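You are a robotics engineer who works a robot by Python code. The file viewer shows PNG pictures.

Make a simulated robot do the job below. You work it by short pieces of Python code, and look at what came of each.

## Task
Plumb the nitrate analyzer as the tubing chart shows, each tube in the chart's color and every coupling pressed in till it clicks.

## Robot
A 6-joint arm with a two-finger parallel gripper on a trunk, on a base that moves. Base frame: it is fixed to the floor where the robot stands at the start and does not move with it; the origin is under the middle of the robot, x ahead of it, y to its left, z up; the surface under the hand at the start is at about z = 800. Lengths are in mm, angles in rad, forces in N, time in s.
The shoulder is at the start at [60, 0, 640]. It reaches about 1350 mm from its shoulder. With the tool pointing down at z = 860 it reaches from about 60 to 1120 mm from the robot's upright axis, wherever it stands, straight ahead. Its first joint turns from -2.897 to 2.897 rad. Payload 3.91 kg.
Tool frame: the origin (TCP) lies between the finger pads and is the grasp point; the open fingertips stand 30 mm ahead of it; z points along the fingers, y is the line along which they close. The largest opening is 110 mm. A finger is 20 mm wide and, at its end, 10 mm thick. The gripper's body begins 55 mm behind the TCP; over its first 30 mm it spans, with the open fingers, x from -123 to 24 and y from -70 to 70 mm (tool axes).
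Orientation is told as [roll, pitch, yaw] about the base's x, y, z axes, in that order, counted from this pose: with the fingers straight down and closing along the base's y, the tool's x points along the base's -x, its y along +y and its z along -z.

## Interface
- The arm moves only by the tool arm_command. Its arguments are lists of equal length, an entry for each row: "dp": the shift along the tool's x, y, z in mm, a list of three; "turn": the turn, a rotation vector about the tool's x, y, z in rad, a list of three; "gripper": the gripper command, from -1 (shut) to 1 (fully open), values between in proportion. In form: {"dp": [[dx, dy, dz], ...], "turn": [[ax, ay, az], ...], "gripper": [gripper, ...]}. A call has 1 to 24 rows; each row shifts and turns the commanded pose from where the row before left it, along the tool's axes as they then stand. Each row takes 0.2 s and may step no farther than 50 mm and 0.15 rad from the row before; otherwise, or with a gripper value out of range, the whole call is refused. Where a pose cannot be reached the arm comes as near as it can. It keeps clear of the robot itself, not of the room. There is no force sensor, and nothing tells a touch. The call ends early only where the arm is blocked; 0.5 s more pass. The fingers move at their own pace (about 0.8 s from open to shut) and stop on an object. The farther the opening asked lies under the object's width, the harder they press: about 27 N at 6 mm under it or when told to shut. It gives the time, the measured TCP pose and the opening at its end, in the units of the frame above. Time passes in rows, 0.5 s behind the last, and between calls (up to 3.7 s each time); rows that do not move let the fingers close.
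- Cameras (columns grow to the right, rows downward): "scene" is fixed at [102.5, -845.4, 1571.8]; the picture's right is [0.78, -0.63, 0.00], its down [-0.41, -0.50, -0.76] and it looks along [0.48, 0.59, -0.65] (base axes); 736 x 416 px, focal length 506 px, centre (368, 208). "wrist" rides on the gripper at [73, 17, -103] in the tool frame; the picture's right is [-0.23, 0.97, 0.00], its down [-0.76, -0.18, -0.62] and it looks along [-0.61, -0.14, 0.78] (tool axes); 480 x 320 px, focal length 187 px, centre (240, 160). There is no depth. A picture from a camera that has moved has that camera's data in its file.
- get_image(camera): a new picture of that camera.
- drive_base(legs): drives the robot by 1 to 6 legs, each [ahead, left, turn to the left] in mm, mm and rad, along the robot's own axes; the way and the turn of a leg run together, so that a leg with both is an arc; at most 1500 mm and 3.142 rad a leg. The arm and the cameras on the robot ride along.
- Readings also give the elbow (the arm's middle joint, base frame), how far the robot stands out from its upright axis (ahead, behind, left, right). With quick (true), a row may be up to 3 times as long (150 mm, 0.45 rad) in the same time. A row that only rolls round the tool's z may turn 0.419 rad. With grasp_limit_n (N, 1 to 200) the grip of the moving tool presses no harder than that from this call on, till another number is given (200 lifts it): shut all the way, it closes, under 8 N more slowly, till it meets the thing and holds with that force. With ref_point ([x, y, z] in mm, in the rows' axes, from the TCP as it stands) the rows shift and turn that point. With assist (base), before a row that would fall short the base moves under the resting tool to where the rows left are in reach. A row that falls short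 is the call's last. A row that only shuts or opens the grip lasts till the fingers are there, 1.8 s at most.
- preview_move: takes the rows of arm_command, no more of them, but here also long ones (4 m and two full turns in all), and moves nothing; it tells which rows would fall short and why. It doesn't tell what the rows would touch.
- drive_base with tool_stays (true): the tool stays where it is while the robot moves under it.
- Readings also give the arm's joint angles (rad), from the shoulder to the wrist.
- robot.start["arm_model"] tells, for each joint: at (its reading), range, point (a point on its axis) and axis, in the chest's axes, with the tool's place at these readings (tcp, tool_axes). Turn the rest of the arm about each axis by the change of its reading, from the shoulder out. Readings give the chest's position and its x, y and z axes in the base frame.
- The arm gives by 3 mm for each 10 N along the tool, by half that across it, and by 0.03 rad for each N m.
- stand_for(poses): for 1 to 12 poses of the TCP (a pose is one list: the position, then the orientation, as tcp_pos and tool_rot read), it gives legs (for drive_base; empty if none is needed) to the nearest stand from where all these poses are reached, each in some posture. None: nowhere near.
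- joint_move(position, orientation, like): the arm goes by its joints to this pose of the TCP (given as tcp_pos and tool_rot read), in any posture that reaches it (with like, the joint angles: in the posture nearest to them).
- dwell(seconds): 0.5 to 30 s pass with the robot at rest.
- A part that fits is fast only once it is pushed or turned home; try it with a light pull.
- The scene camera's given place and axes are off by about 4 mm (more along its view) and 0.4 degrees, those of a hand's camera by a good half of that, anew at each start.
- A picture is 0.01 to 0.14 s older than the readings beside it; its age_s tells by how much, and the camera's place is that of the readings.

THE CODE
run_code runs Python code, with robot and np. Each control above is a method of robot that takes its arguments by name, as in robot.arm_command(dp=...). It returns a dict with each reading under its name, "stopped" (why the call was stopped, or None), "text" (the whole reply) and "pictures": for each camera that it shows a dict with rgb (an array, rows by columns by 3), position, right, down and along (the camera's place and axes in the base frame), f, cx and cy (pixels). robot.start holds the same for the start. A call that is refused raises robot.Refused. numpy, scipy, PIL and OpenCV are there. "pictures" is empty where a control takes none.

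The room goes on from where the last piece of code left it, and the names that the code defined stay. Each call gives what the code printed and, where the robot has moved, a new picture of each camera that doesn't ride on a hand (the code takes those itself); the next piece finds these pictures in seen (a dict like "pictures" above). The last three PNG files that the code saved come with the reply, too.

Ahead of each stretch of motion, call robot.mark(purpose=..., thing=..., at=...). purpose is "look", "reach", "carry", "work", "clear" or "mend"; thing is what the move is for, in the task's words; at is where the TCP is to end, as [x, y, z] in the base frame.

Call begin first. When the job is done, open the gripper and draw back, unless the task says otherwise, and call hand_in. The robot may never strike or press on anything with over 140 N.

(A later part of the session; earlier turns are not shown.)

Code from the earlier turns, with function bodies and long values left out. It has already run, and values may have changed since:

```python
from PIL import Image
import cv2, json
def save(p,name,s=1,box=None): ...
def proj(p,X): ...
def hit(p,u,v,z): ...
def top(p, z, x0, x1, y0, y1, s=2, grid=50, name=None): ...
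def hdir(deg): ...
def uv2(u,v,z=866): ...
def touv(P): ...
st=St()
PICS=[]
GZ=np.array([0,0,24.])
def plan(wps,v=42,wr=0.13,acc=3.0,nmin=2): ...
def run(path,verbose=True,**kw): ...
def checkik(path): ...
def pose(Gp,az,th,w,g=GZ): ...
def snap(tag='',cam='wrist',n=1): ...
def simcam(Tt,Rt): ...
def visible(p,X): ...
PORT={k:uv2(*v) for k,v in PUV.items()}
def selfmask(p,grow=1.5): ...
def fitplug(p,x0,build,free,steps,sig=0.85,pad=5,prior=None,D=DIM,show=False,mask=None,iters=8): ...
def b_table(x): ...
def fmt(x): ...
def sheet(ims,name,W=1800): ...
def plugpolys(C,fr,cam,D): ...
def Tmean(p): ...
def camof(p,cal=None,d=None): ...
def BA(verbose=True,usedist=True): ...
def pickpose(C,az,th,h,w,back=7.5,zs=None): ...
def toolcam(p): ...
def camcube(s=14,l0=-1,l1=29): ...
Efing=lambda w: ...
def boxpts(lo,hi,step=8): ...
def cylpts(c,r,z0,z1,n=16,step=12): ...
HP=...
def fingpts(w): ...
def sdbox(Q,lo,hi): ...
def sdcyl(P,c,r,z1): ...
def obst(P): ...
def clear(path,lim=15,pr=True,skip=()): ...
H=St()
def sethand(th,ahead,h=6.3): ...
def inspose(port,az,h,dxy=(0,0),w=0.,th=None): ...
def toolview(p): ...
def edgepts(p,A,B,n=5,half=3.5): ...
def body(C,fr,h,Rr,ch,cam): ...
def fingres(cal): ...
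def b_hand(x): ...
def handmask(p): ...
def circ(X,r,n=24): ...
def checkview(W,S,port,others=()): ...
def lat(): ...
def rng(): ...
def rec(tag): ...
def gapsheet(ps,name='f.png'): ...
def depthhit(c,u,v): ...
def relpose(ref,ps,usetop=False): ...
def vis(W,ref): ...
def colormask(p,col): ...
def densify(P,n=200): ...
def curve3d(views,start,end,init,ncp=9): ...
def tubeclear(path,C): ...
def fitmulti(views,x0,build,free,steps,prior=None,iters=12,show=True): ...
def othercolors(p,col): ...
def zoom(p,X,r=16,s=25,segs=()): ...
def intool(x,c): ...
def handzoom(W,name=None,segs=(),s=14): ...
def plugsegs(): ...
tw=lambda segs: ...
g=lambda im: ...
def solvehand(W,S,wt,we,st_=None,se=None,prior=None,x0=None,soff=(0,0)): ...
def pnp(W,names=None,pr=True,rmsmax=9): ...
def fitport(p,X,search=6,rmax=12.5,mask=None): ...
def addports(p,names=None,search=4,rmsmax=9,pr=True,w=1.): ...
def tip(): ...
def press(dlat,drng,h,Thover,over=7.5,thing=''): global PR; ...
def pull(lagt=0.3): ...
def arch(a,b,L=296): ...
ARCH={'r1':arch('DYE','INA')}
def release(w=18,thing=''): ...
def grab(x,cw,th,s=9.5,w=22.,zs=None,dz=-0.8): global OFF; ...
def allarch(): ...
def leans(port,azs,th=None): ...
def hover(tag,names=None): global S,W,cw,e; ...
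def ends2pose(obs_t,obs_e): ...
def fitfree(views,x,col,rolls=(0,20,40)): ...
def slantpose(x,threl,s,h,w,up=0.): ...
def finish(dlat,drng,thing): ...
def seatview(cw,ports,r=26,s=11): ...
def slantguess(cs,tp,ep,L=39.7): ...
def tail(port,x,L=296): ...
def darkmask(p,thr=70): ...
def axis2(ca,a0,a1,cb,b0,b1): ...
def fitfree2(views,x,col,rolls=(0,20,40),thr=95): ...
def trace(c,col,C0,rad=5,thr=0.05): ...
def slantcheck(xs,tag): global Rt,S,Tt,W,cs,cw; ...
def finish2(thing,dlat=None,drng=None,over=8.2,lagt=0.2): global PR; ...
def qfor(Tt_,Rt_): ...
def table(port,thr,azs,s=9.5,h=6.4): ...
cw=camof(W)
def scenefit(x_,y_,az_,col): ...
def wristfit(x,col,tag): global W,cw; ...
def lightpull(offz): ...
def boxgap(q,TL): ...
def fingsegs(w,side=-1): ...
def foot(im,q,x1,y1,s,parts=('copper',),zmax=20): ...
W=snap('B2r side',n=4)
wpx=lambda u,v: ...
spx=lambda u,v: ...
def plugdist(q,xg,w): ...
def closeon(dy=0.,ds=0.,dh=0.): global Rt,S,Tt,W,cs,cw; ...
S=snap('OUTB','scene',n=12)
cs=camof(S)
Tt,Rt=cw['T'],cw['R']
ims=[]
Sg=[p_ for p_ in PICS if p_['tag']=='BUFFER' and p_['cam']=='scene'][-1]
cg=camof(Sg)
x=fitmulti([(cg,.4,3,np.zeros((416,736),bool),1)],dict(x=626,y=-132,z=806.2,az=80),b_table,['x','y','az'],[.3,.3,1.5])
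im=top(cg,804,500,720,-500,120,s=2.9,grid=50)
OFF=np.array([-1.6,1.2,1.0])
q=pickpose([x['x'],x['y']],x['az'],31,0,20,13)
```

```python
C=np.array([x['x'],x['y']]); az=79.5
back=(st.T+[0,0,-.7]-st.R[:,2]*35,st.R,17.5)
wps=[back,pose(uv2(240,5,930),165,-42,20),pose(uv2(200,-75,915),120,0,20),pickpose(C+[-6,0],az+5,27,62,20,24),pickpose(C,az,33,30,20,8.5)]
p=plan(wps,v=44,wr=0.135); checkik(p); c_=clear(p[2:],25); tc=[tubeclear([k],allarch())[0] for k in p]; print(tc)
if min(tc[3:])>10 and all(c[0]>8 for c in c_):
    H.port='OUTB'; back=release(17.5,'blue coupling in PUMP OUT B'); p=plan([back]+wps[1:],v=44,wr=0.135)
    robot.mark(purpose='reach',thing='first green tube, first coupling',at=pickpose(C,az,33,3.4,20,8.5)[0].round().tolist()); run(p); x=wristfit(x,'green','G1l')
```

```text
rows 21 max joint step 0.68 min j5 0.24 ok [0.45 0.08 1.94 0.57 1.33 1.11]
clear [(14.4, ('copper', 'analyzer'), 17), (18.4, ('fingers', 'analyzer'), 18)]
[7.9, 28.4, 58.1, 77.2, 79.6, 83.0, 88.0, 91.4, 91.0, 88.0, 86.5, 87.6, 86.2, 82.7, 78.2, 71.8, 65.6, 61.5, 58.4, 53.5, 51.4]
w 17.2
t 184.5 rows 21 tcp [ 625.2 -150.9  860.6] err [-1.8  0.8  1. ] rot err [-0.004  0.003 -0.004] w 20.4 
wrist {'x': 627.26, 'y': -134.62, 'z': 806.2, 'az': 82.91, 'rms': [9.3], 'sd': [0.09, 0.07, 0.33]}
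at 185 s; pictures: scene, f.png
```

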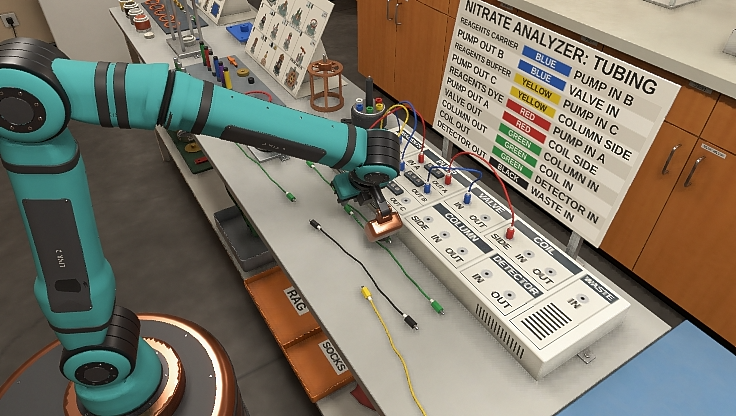

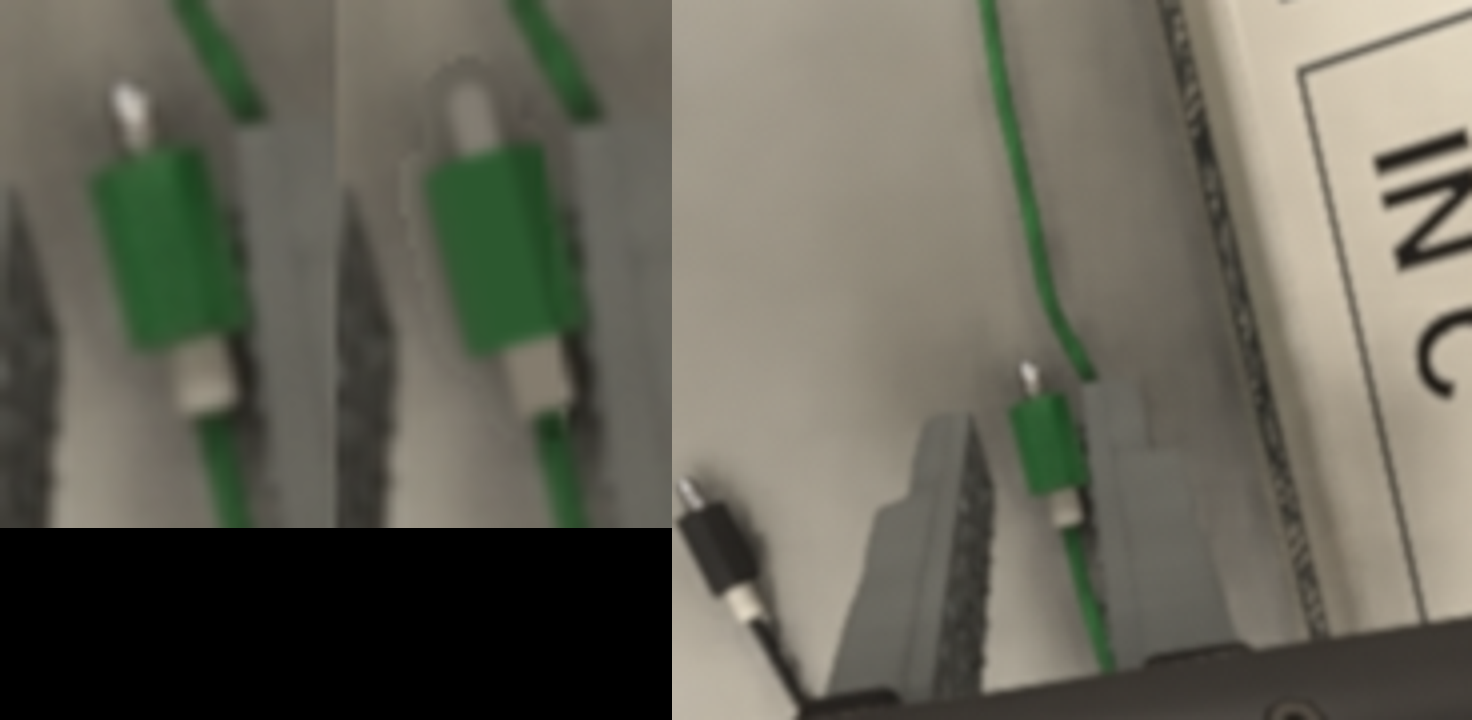

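```python
x['az']=81.3
W=grab(x,cw,33,s=8.8,w=20.,dz=3.3)
```

```text
clear [(6.6, ('copper', 'table'), 0), (7.0, ('body', 'analyzer'), 0)]
P1 [ 626.617 -142.963  803.018] lag [-1.6  1.3  1.2]
width 13.6 P1 [ 626.077 -143.124  802.953]
at 187 s; pictures: scene, f.png
```

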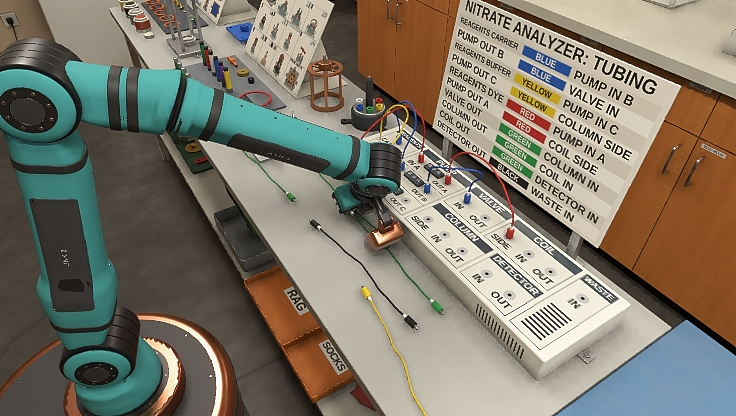

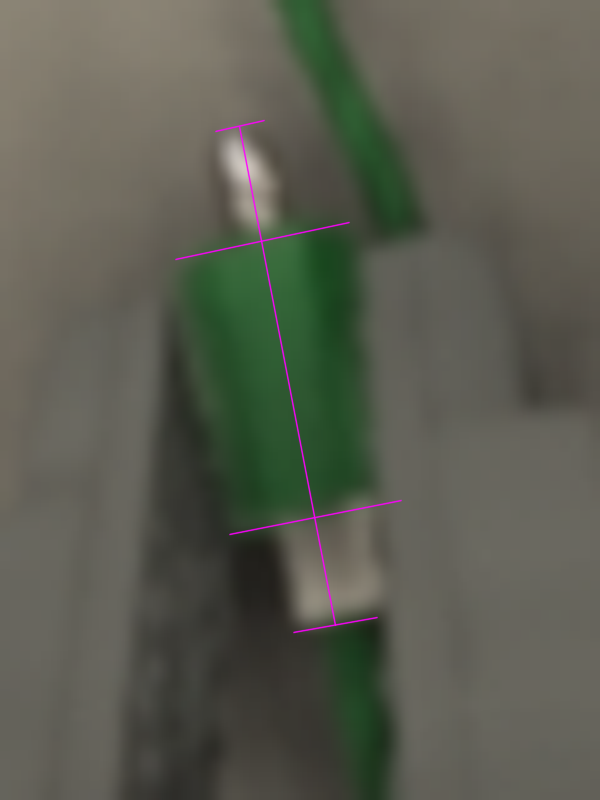

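```python
sethand(33,9.1,3.4); H.y=.6; H.port='VOUT'; OFF=np.array([-2.4,2.2,-0.2]); az=165
G=st.T+st.R@GZ
wps=[pose(G+[-4,-6,60],84,24,0),pose(uv2(245,-25,970),118,-8,0),pose(uv2(340,20,990),156,-35,0),pose(uv2(374,100,925),165,-52,0),inspose('VOUT',az,21,dxy=(-8,2)),inspose('VOUT',az,10)]
p=plan(wps,v=36); checkik(p); c_=clear(p[3:],24); tc=[tubeclear([k],allarch())[0] for k in p]; print(tc)
if min(tc)>12 and all(c[0]>8 for c in c_):
    robot.mark(purpose='carry',thing='green tube to VALVE OUT',at=p[-1][0].round().tolist()); run(p); hover('VOUT')
```

```text
rows 22 max joint step 0.25 min j5 0.28 ok [ 0.55  0.15  1.88  1.06  0.28 -1.2 ]
clear [(22.3, ('fingers', 'analyzer'), 18)]
[48.8, 48.7, 50.7, 53.8, 58.6, 64.8, 72.1, 80.4, 81.8, 85.0, 89.5, 94.8, 100.6, 104.1, 103.3, 102.3, 95.3, 76.4, 57.2, 44.6, 40.8, 38.9]
t 191.8 rows 22 tcp [ 774.  -379.2  905.5] err [-1.7  1.9 -1.7] rot err [ 0.     0.003 -0.   ] w 13.5 
pnp ['VOUT', 'KIN', 'KOUT'] [-0.5  0.3  0.5  0.3  0.1 -1.2] res [ 0.1   0.02 -0.14  0.01  0.02  0.  ]
lat 0.80 rng 0.10 z 9.31 off [-2.   3.  -0.8]
tip-port [0.3  0.75 9.31] axis [-0.003  0.    -1.   ]
at 192 s; pictures: scene, f.png
```

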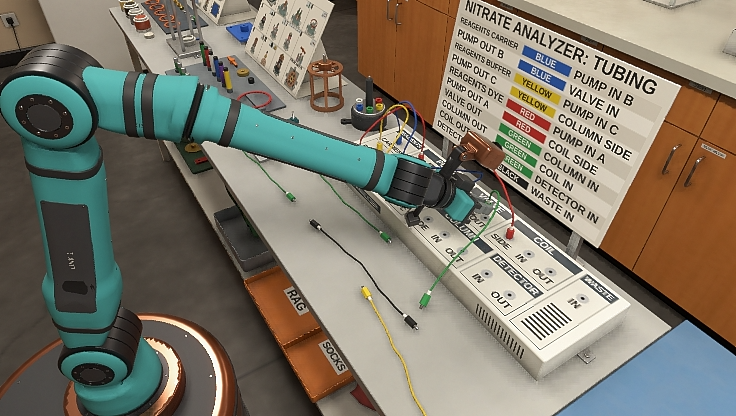

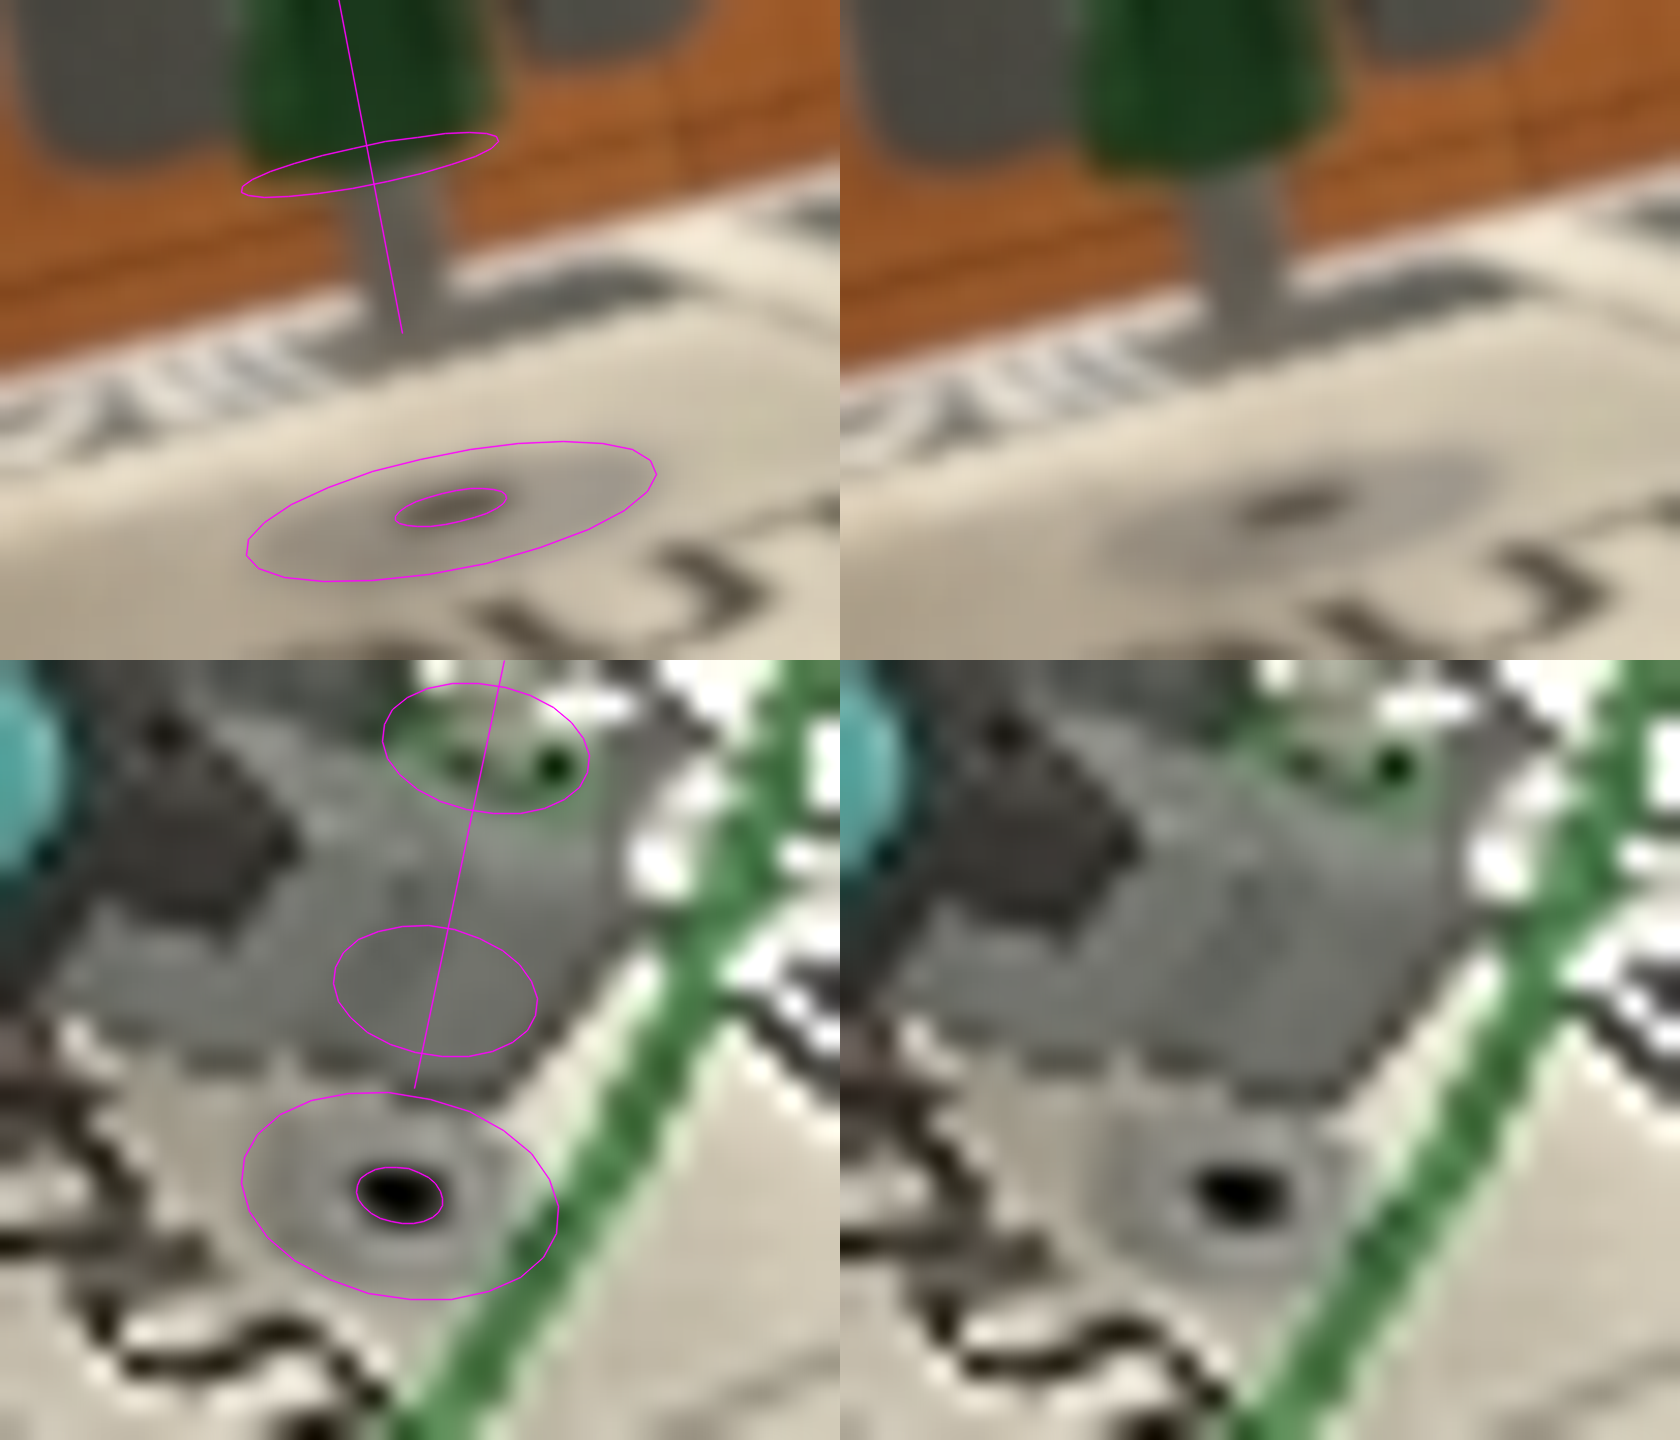

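```python
finish2('green coupling in VALVE OUT',dlat=-0.9,drng=0.1,lagt=1.0)
S=snap('G1r','scene',n=6); cs=camof(S); save(S,'s.png',11,(395,180,525,330))
```

```text
e lat 0.80 rng 0.10 h 9.31 -> -0.90 0.10 az 165.0
press cmd z 880.0 lag 7.20 lat 2.35 rng -2.64 pitch -0.0112 tip [ 0.71 -0.28 -9.51] w 13.5
pull cmd z 886.9 lag 0.14 lat 1.95 rng -1.99 pitch -0.0012 tip [ 0.88 -0.74 -9.92] w 13.5
at 195 s; pictures: scene, f.png, s.png
```

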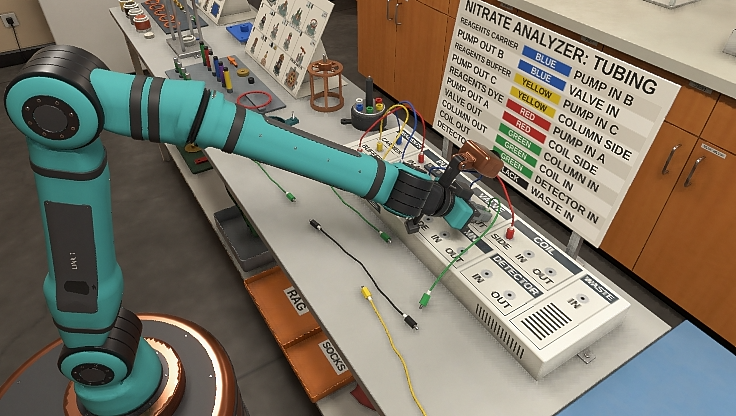

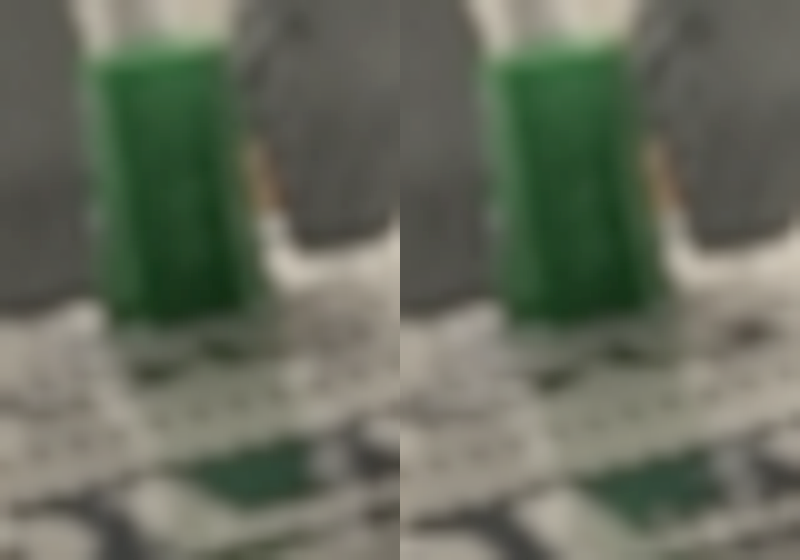

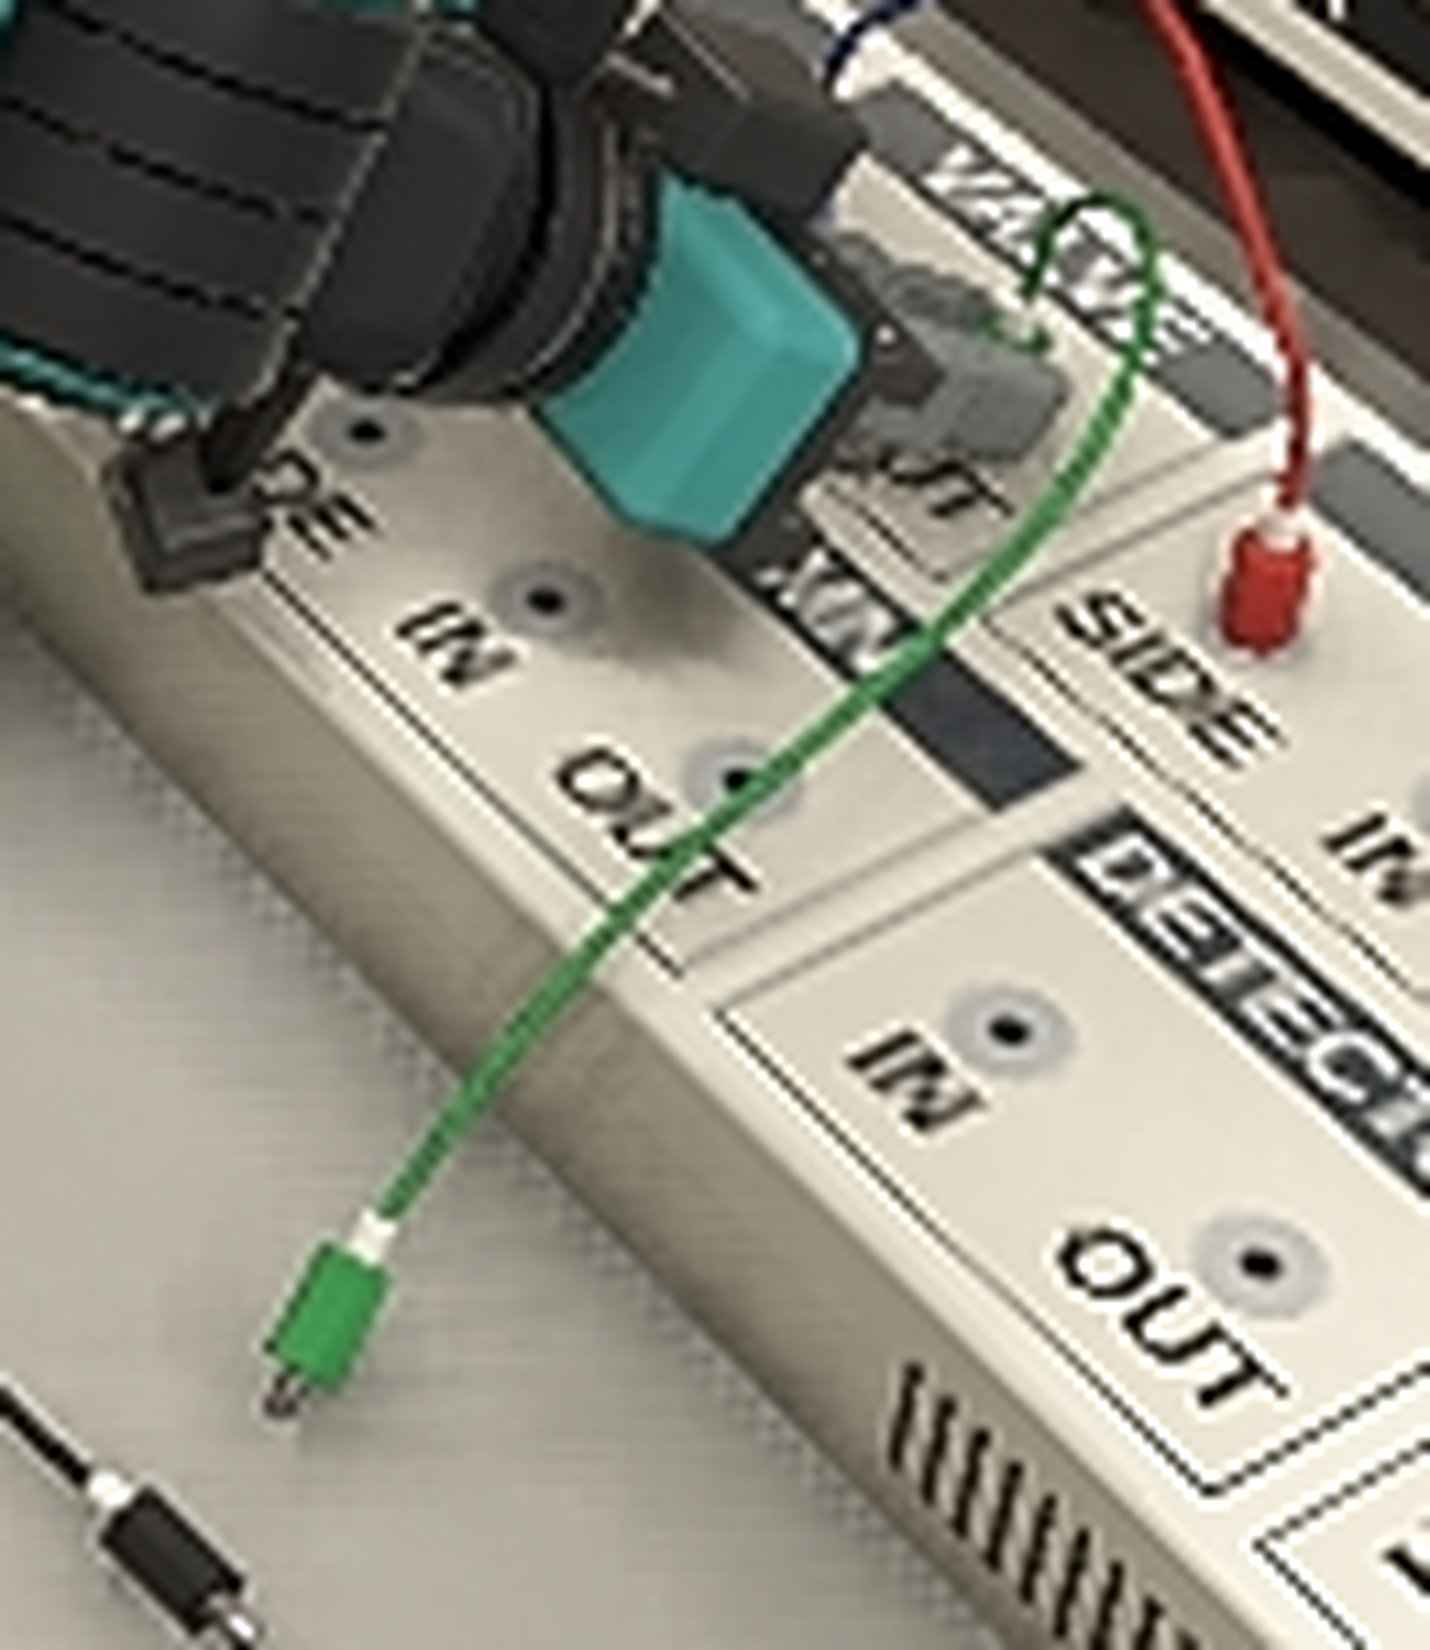

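```python
def tailguess(port,N,el):
    d=N-PORT[port]; az0=np.degrees(np.arctan2(d[1],d[0]))%360; a=hdir(az0)*np.cos(np.radians(el))+[0,0,np.sin(np.radians(el))]; Cc=N-20*a
    return dict(x=Cc[0],y=Cc[1],z=Cc[2],az=az0,el=el,roll=0.)
N=hit(cs,395+277/11,180+1413/11,802.4); print(N,touv(N)); x0=tailguess('VOUT',N,-38); print(fmt(x0),fmt(slantguess(cs,(395+277/11,180+1413/11),(395+385/11,180+1218/11))))
TL=densify(tail('VOUT',x0),200); X=np.array([x0['x'],x0['y'],x0['z']])
back=(st.T+[0,0,-.7]-st.R[:,2]*35,st.R,20)
Gv=X*[1,1,0]+hdir(x0['az']-90)*92+hdir(x0['az'])*5+[0,0,884]; q=pose(Gv,174,-20,26); c=simcam(q[0],q[1]); print(Gv.round(),touv(Gv).round(),proj(c,X).round(),visible(c,X))
wps=[back,pose(uv2(372,40,922),168,-44,26),q]
p=plan(wps,v=42); checkik(p); c_=clear(p[1:],20); print([tubeclear([k],TL)[0] for k in p],tubeclear(p,allarch()))
if visible(c,X) and all(k[0]>8 for k in c_):
    H.port='VOUT'; back=release(20,'green coupling in VALVE OUT'); p=plan([back]+wps[1:],v=42)
    robot.mark(purpose='reach',thing='first green tube, second coupling',at=(X+[0,0,30]).round().tolist()); run(p)
    W=snap('G1r side',n=4); c1=camof(W); S=snap('G1r','scene',n=6); cs=camof(S)
    sheet([zoom(c1,X,24,18),zoom(cs,X,14,30)],'f.png'); save(W,'w.png',3)
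```

```text
[ 562.654 -442.639  802.4  ] [469.492 -71.602]
{'x': 577.97, 'y': -438.94, 'z': 814.71, 'az': 193.57, 'el': -38.0, 'roll': 0.0} {'x': 574.87, 'y': -441.58, 'z': 818.2, 'az': 184.96, 'el': -52.2, 'roll': 0.0}
[ 552. -351.  884.] [380. -94.] [173. 121.] True
rows 9 max joint step 0.26 min j5 0.27 ok [ 0.69 -0.07  1.97  0.23  0.96 -0.7 ]
clear []
[2.0, 9.1, 11.8, 24.7, 45.8, 65.4, 79.5, 86.1, 88.4] (35.3, 'copper', 0)
w 19.6
t 198.1 rows 9 tcp [ 543.2 -349.5  907.1] err [-0.2  0.3  0.5] rot err [ 0.004  0.002 -0.002] w 25.5 
box (148, 98, 196, 146) 18
box (411, 285, 439, 313) 30
at 198 s; pictures: scene, f.png, w.png
```

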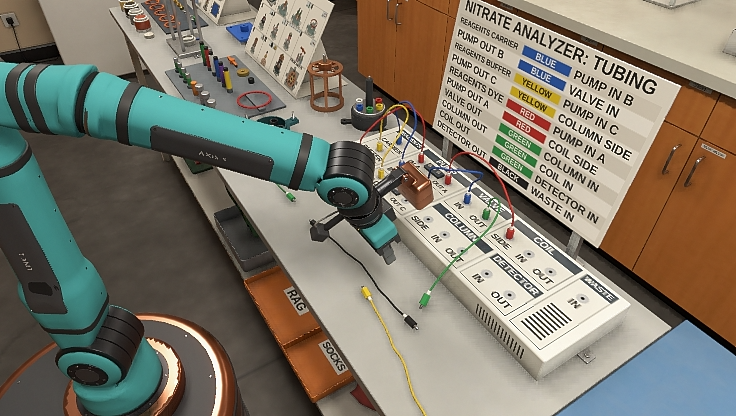

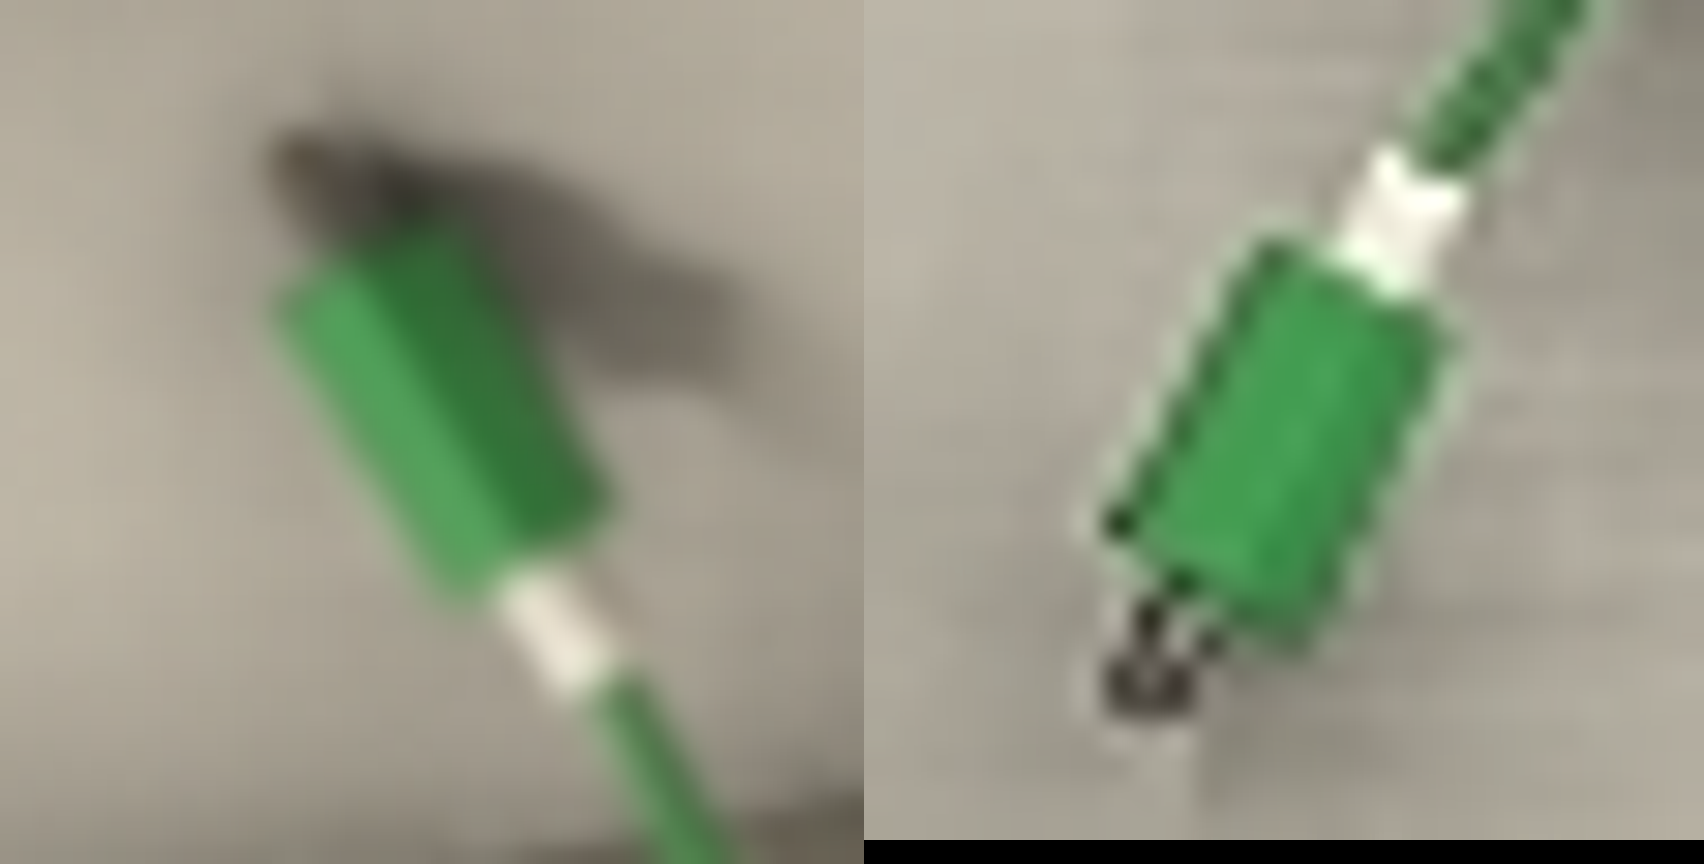

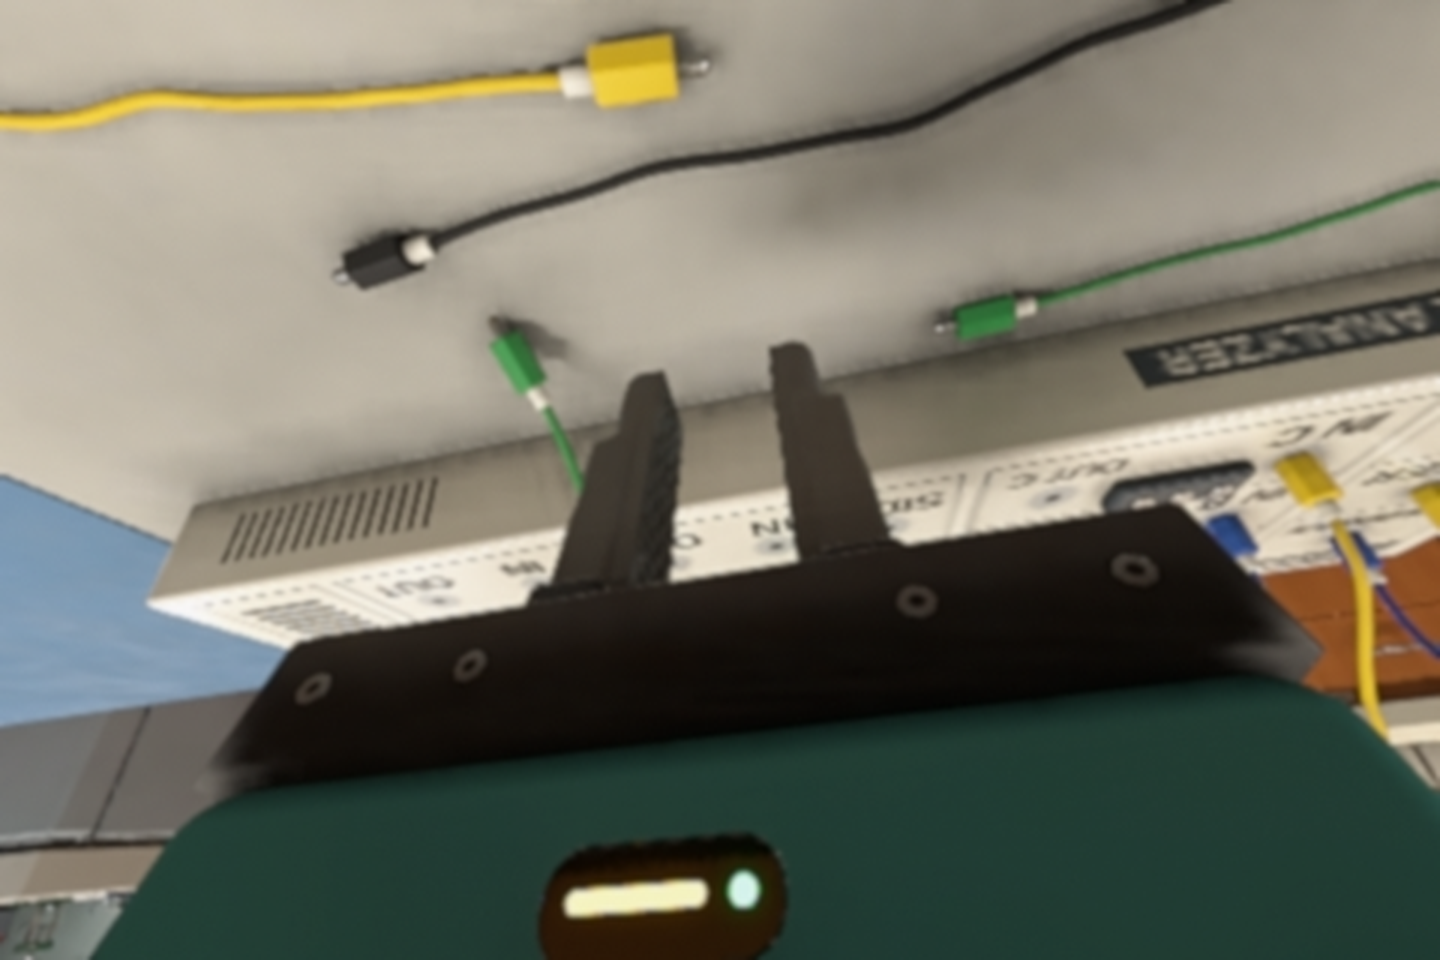

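```python
wpx=lambda u,v:(148+u/18,98+v/18); spx=lambda u,v:(411+(u-864)/30,285+v/30)
x=ends2pose([(c1,*wpx(292,145)),(cs,*spx(1145,705))],[(c1,*wpx(603,683)),(cs,*spx(1432,172))])
print(np.round(axis2(c1,wpx(362,262),wpx(603,683),cs,spx(1205,595),spx(1432,172)),1), np.round(axis2(c1,wpx(360,258),wpx(530,560),cs,spx(1205,595),spx(1365,285)),1))
xs=fitfree2([c1,cs],x,'green',thr=0)
Cc,fr,_=b_table(x); TL=densify(tail('VOUT',x),200)
sp=np.array([(400,1195),(480,1095),(560,995),(650,885),(740,800),(840,715),(930,640),(1020,550),(1090,460),(1140,360),(1155,270),(1110,198),(1050,230)])/11+[395,180]
wp=np.array([(548,412),(562,445),(578,483)])/3
TL=curve3d([(cs,sp),(c1,wp)],PORT['VOUT']+[0,0,31],Cc-fr[0]*19.7,TL); print(TL[::30].round())
for thr in (26,29,32):
    q=slantpose(x,thr,11,6,25); print(thr,boxgap(q,TL),clear([q],15,pr=False))
```

```text
ends [ 563.7 -441.9  800.3] [ 592.7 -435.6  825.1] len 38.7 [[0.2, 0.3], [-0.1, 0.1], [-0.1, -0.1], [0.0, -0.1]] {'x': 578.3, 'y': -438.73, 'z': 812.81, 'az': 192.43, 'el': -39.89, 'roll': 0.0}
[192.5 -40.3] [193.1 -41.7]
{'x': 578.7, 'y': -438.44, 'z': 812.54, 'az': 190.94, 'el': -46.48, 'roll': 2.76, 'rms': [13.47, 18.98], 'sd': [0.19, 0.12, 0.2, 0.69, 0.83, 2.31]}
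{'x': 578.79, 'y': -438.42, 'z': 812.54, 'az': 190.86, 'el': -46.89, 'roll': 2.69, 'rms': [13.4, 19.2], 'sd': [0.19, 0.13, 0.21, 0.71, 0.9, 2.33]}
{'x': 578.79, 'y': -438.46, 'z': 812.4, 'az': 190.97, 'el': -46.14, 'roll': 62.91, 'rms': [13.46, 18.98], 'sd': [0.18, 0.13, 0.19, 0.74, 0.89, 2.28]}
len 307.0 rms 0.19
[[ 800. -385.  891.]
 [ 798. -396.  920.]
 [ 785. -417.  938.]
 [ 762. -438.  942.]
 [ 736. -450.  935.]
 [ 708. -453.  921.]
 [ 684. -448.  904.]
 [ 661. -441.  884.]
 [ 639. -436.  864.]
 [ 617. -435.  843.]]
26 [-127.5  -36.2  -39.3] [(10.5, ('fingers', 'table'), 0)]
29 [-127.1  -37.6  -47. ] [(11.5, ('fingers', 'table'), 0)]
32 [-127.2  -39.2  -55.3] [(12.5, ('fingers', 'table'), 0)]
at 198 s; pictures: f.png
```

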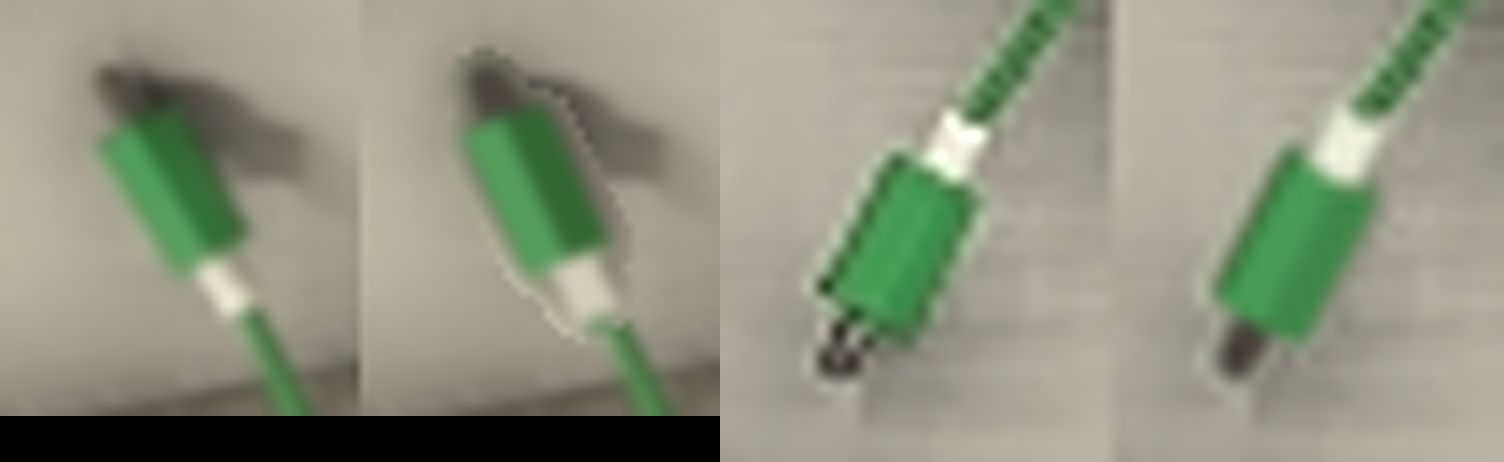

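```python
xs=dict(x=578.4,y=-438.6,z=813.5,az=192.3,el=-41.5,roll=0.); OFF=np.array([-1.0,1.0,0.0])
qb=slantpose(xs,28,11,6,24); qa=slantpose(xs,28,11,6,24,up=42); qm=slantpose(xs,28,11,6,24,up=20)
p=plan([(qa[0]+hdir(102)*10+[0,0,4],qa[1],24),qm,qb],v=24,wr=0.1); checkik(p); c_=clear(p,12); tcs=[tubeclear([k],TL[:-25])[0] for k in p]; print(tcs)
if min(tcs[:-3])>5 and all(k[0]>4 for k in c_):
    run(p); slantcheck(xs,'G1r at')
```

```text
rows 9 max joint step 0.09 min j5 0.97 ok [ 0.77  0.14  1.84  0.23  1.04 -1.09]
clear [(11.6, ('fingers', 'table'), 8)]
[88.6, 80.2, 67.8, 55.1, 44.3, 33.9, 29.1, 23.0, 17.7]
t 200.2 rows 9 tcp [ 573.  -440.4  843.2] err [-2.   0.2  0.1] rot err [-0.003  0.004 -0.003] w 23.6 
box (411, 286, 439, 314) 30
{'s': 9.81, 'h': 4.96, 'y': 1.38, 'th': 28.26, 'yaw': -0.06}
at 200 s; pictures: scene, f.png
```

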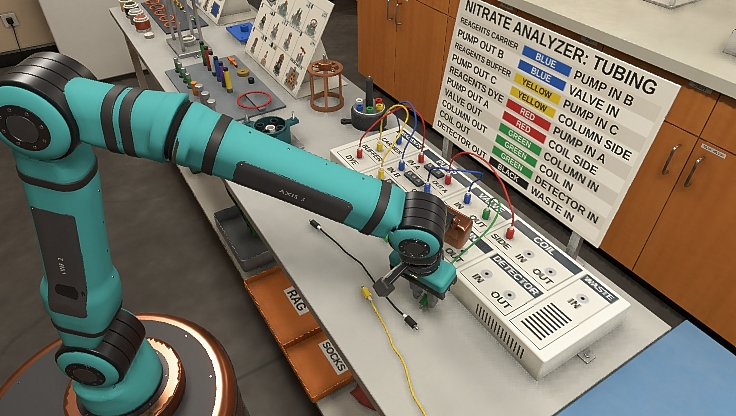

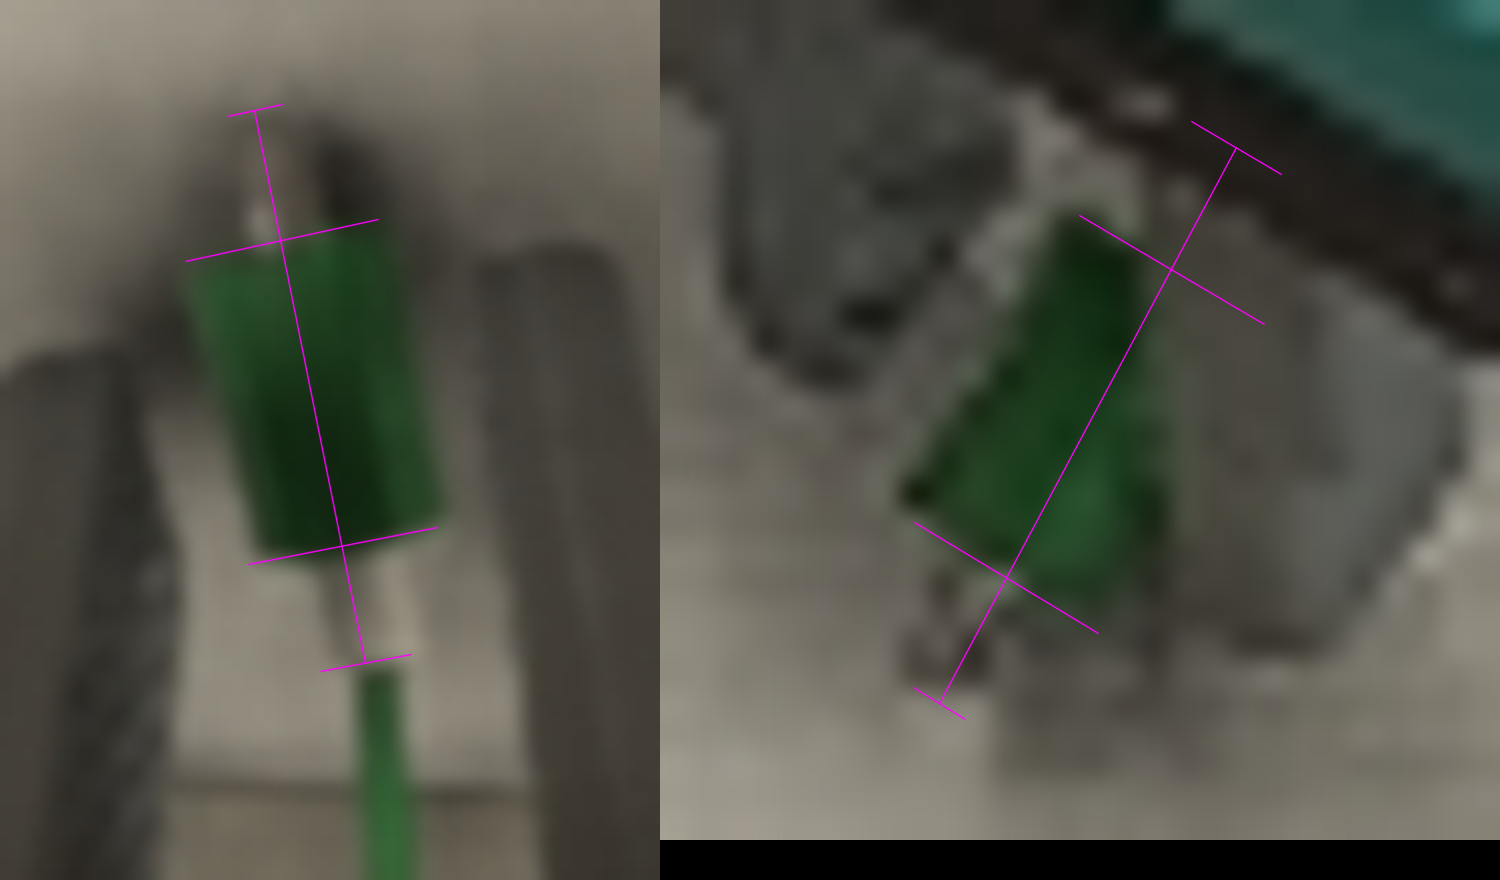

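```python
sethand(28,10.4,5.6); closeon(dy=0.6)
```

```text
width 13.7
box (411, 285, 439, 313) 30
at 201 s; pictures: scene, f.png
```

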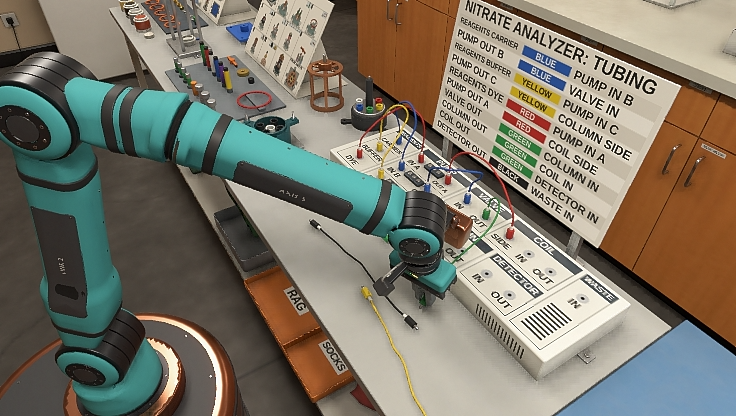

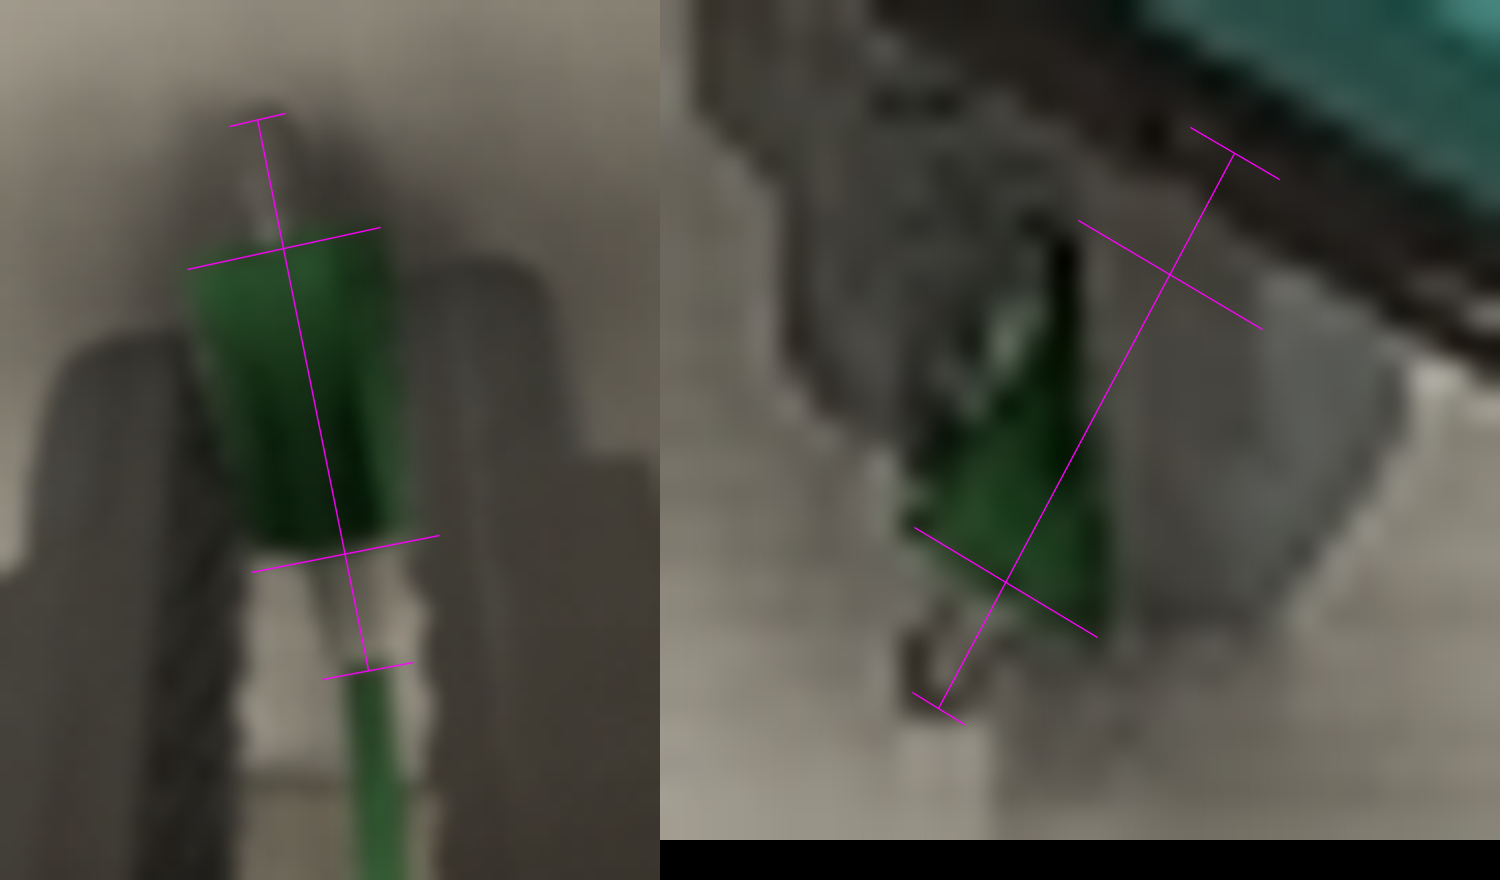

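```python
sethand(28,10.9,5.6); H.y=.6; H.port='CIN'; OFF=np.array([-1.8,2.2,0.0]); az=133
G=st.T+st.R@GZ
wps=[pose(G+[-3,3,50],184,-17,0),pose(uv2(415,-25,920),150,-35,0),pose(uv2(385,35,918),134,-54,0),inspose('CIN',az,22),inspose('CIN',az,10)]
p=plan(wps,v=33,wr=0.12); checkik(p); c_=clear(p[3:],24); tc=tubeclear(p,allarch()); print(tc)
if tc[0]>12 and all(c[0]>8 for c in c_):
    robot.mark(purpose='carry',thing='green tube to COLUMN IN',at=p[-1][0].round().tolist()); run(p); hover('CIN')
```

```text
rows 15 max joint step 0.45 min j5 0.35 ok [ 0.42 -0.    2.09 -1.55  0.35  1.75]
clear [(23.2, ('fingers', 'analyzer'), 11)]
(80.2, 'body', 14)
t 204.5 rows 15 tcp [ 678.7 -348.9  907.4] err [-1.2  3.1  1.3] rot err [0.002 0.003 0.003] w 13.7 
pnp ['COUT'] [-0.2 -0.1 -0.4  0.3  0.2 -0.2] res [-0.03 -0.03]
lat 0.27 rng -0.38 z 10.67 off [-1.8  2.6  0.8]
tip-port [-0.07  0.46 10.67] axis [-0.003  0.002 -1.   ]
at 205 s; pictures: scene, f.png
```

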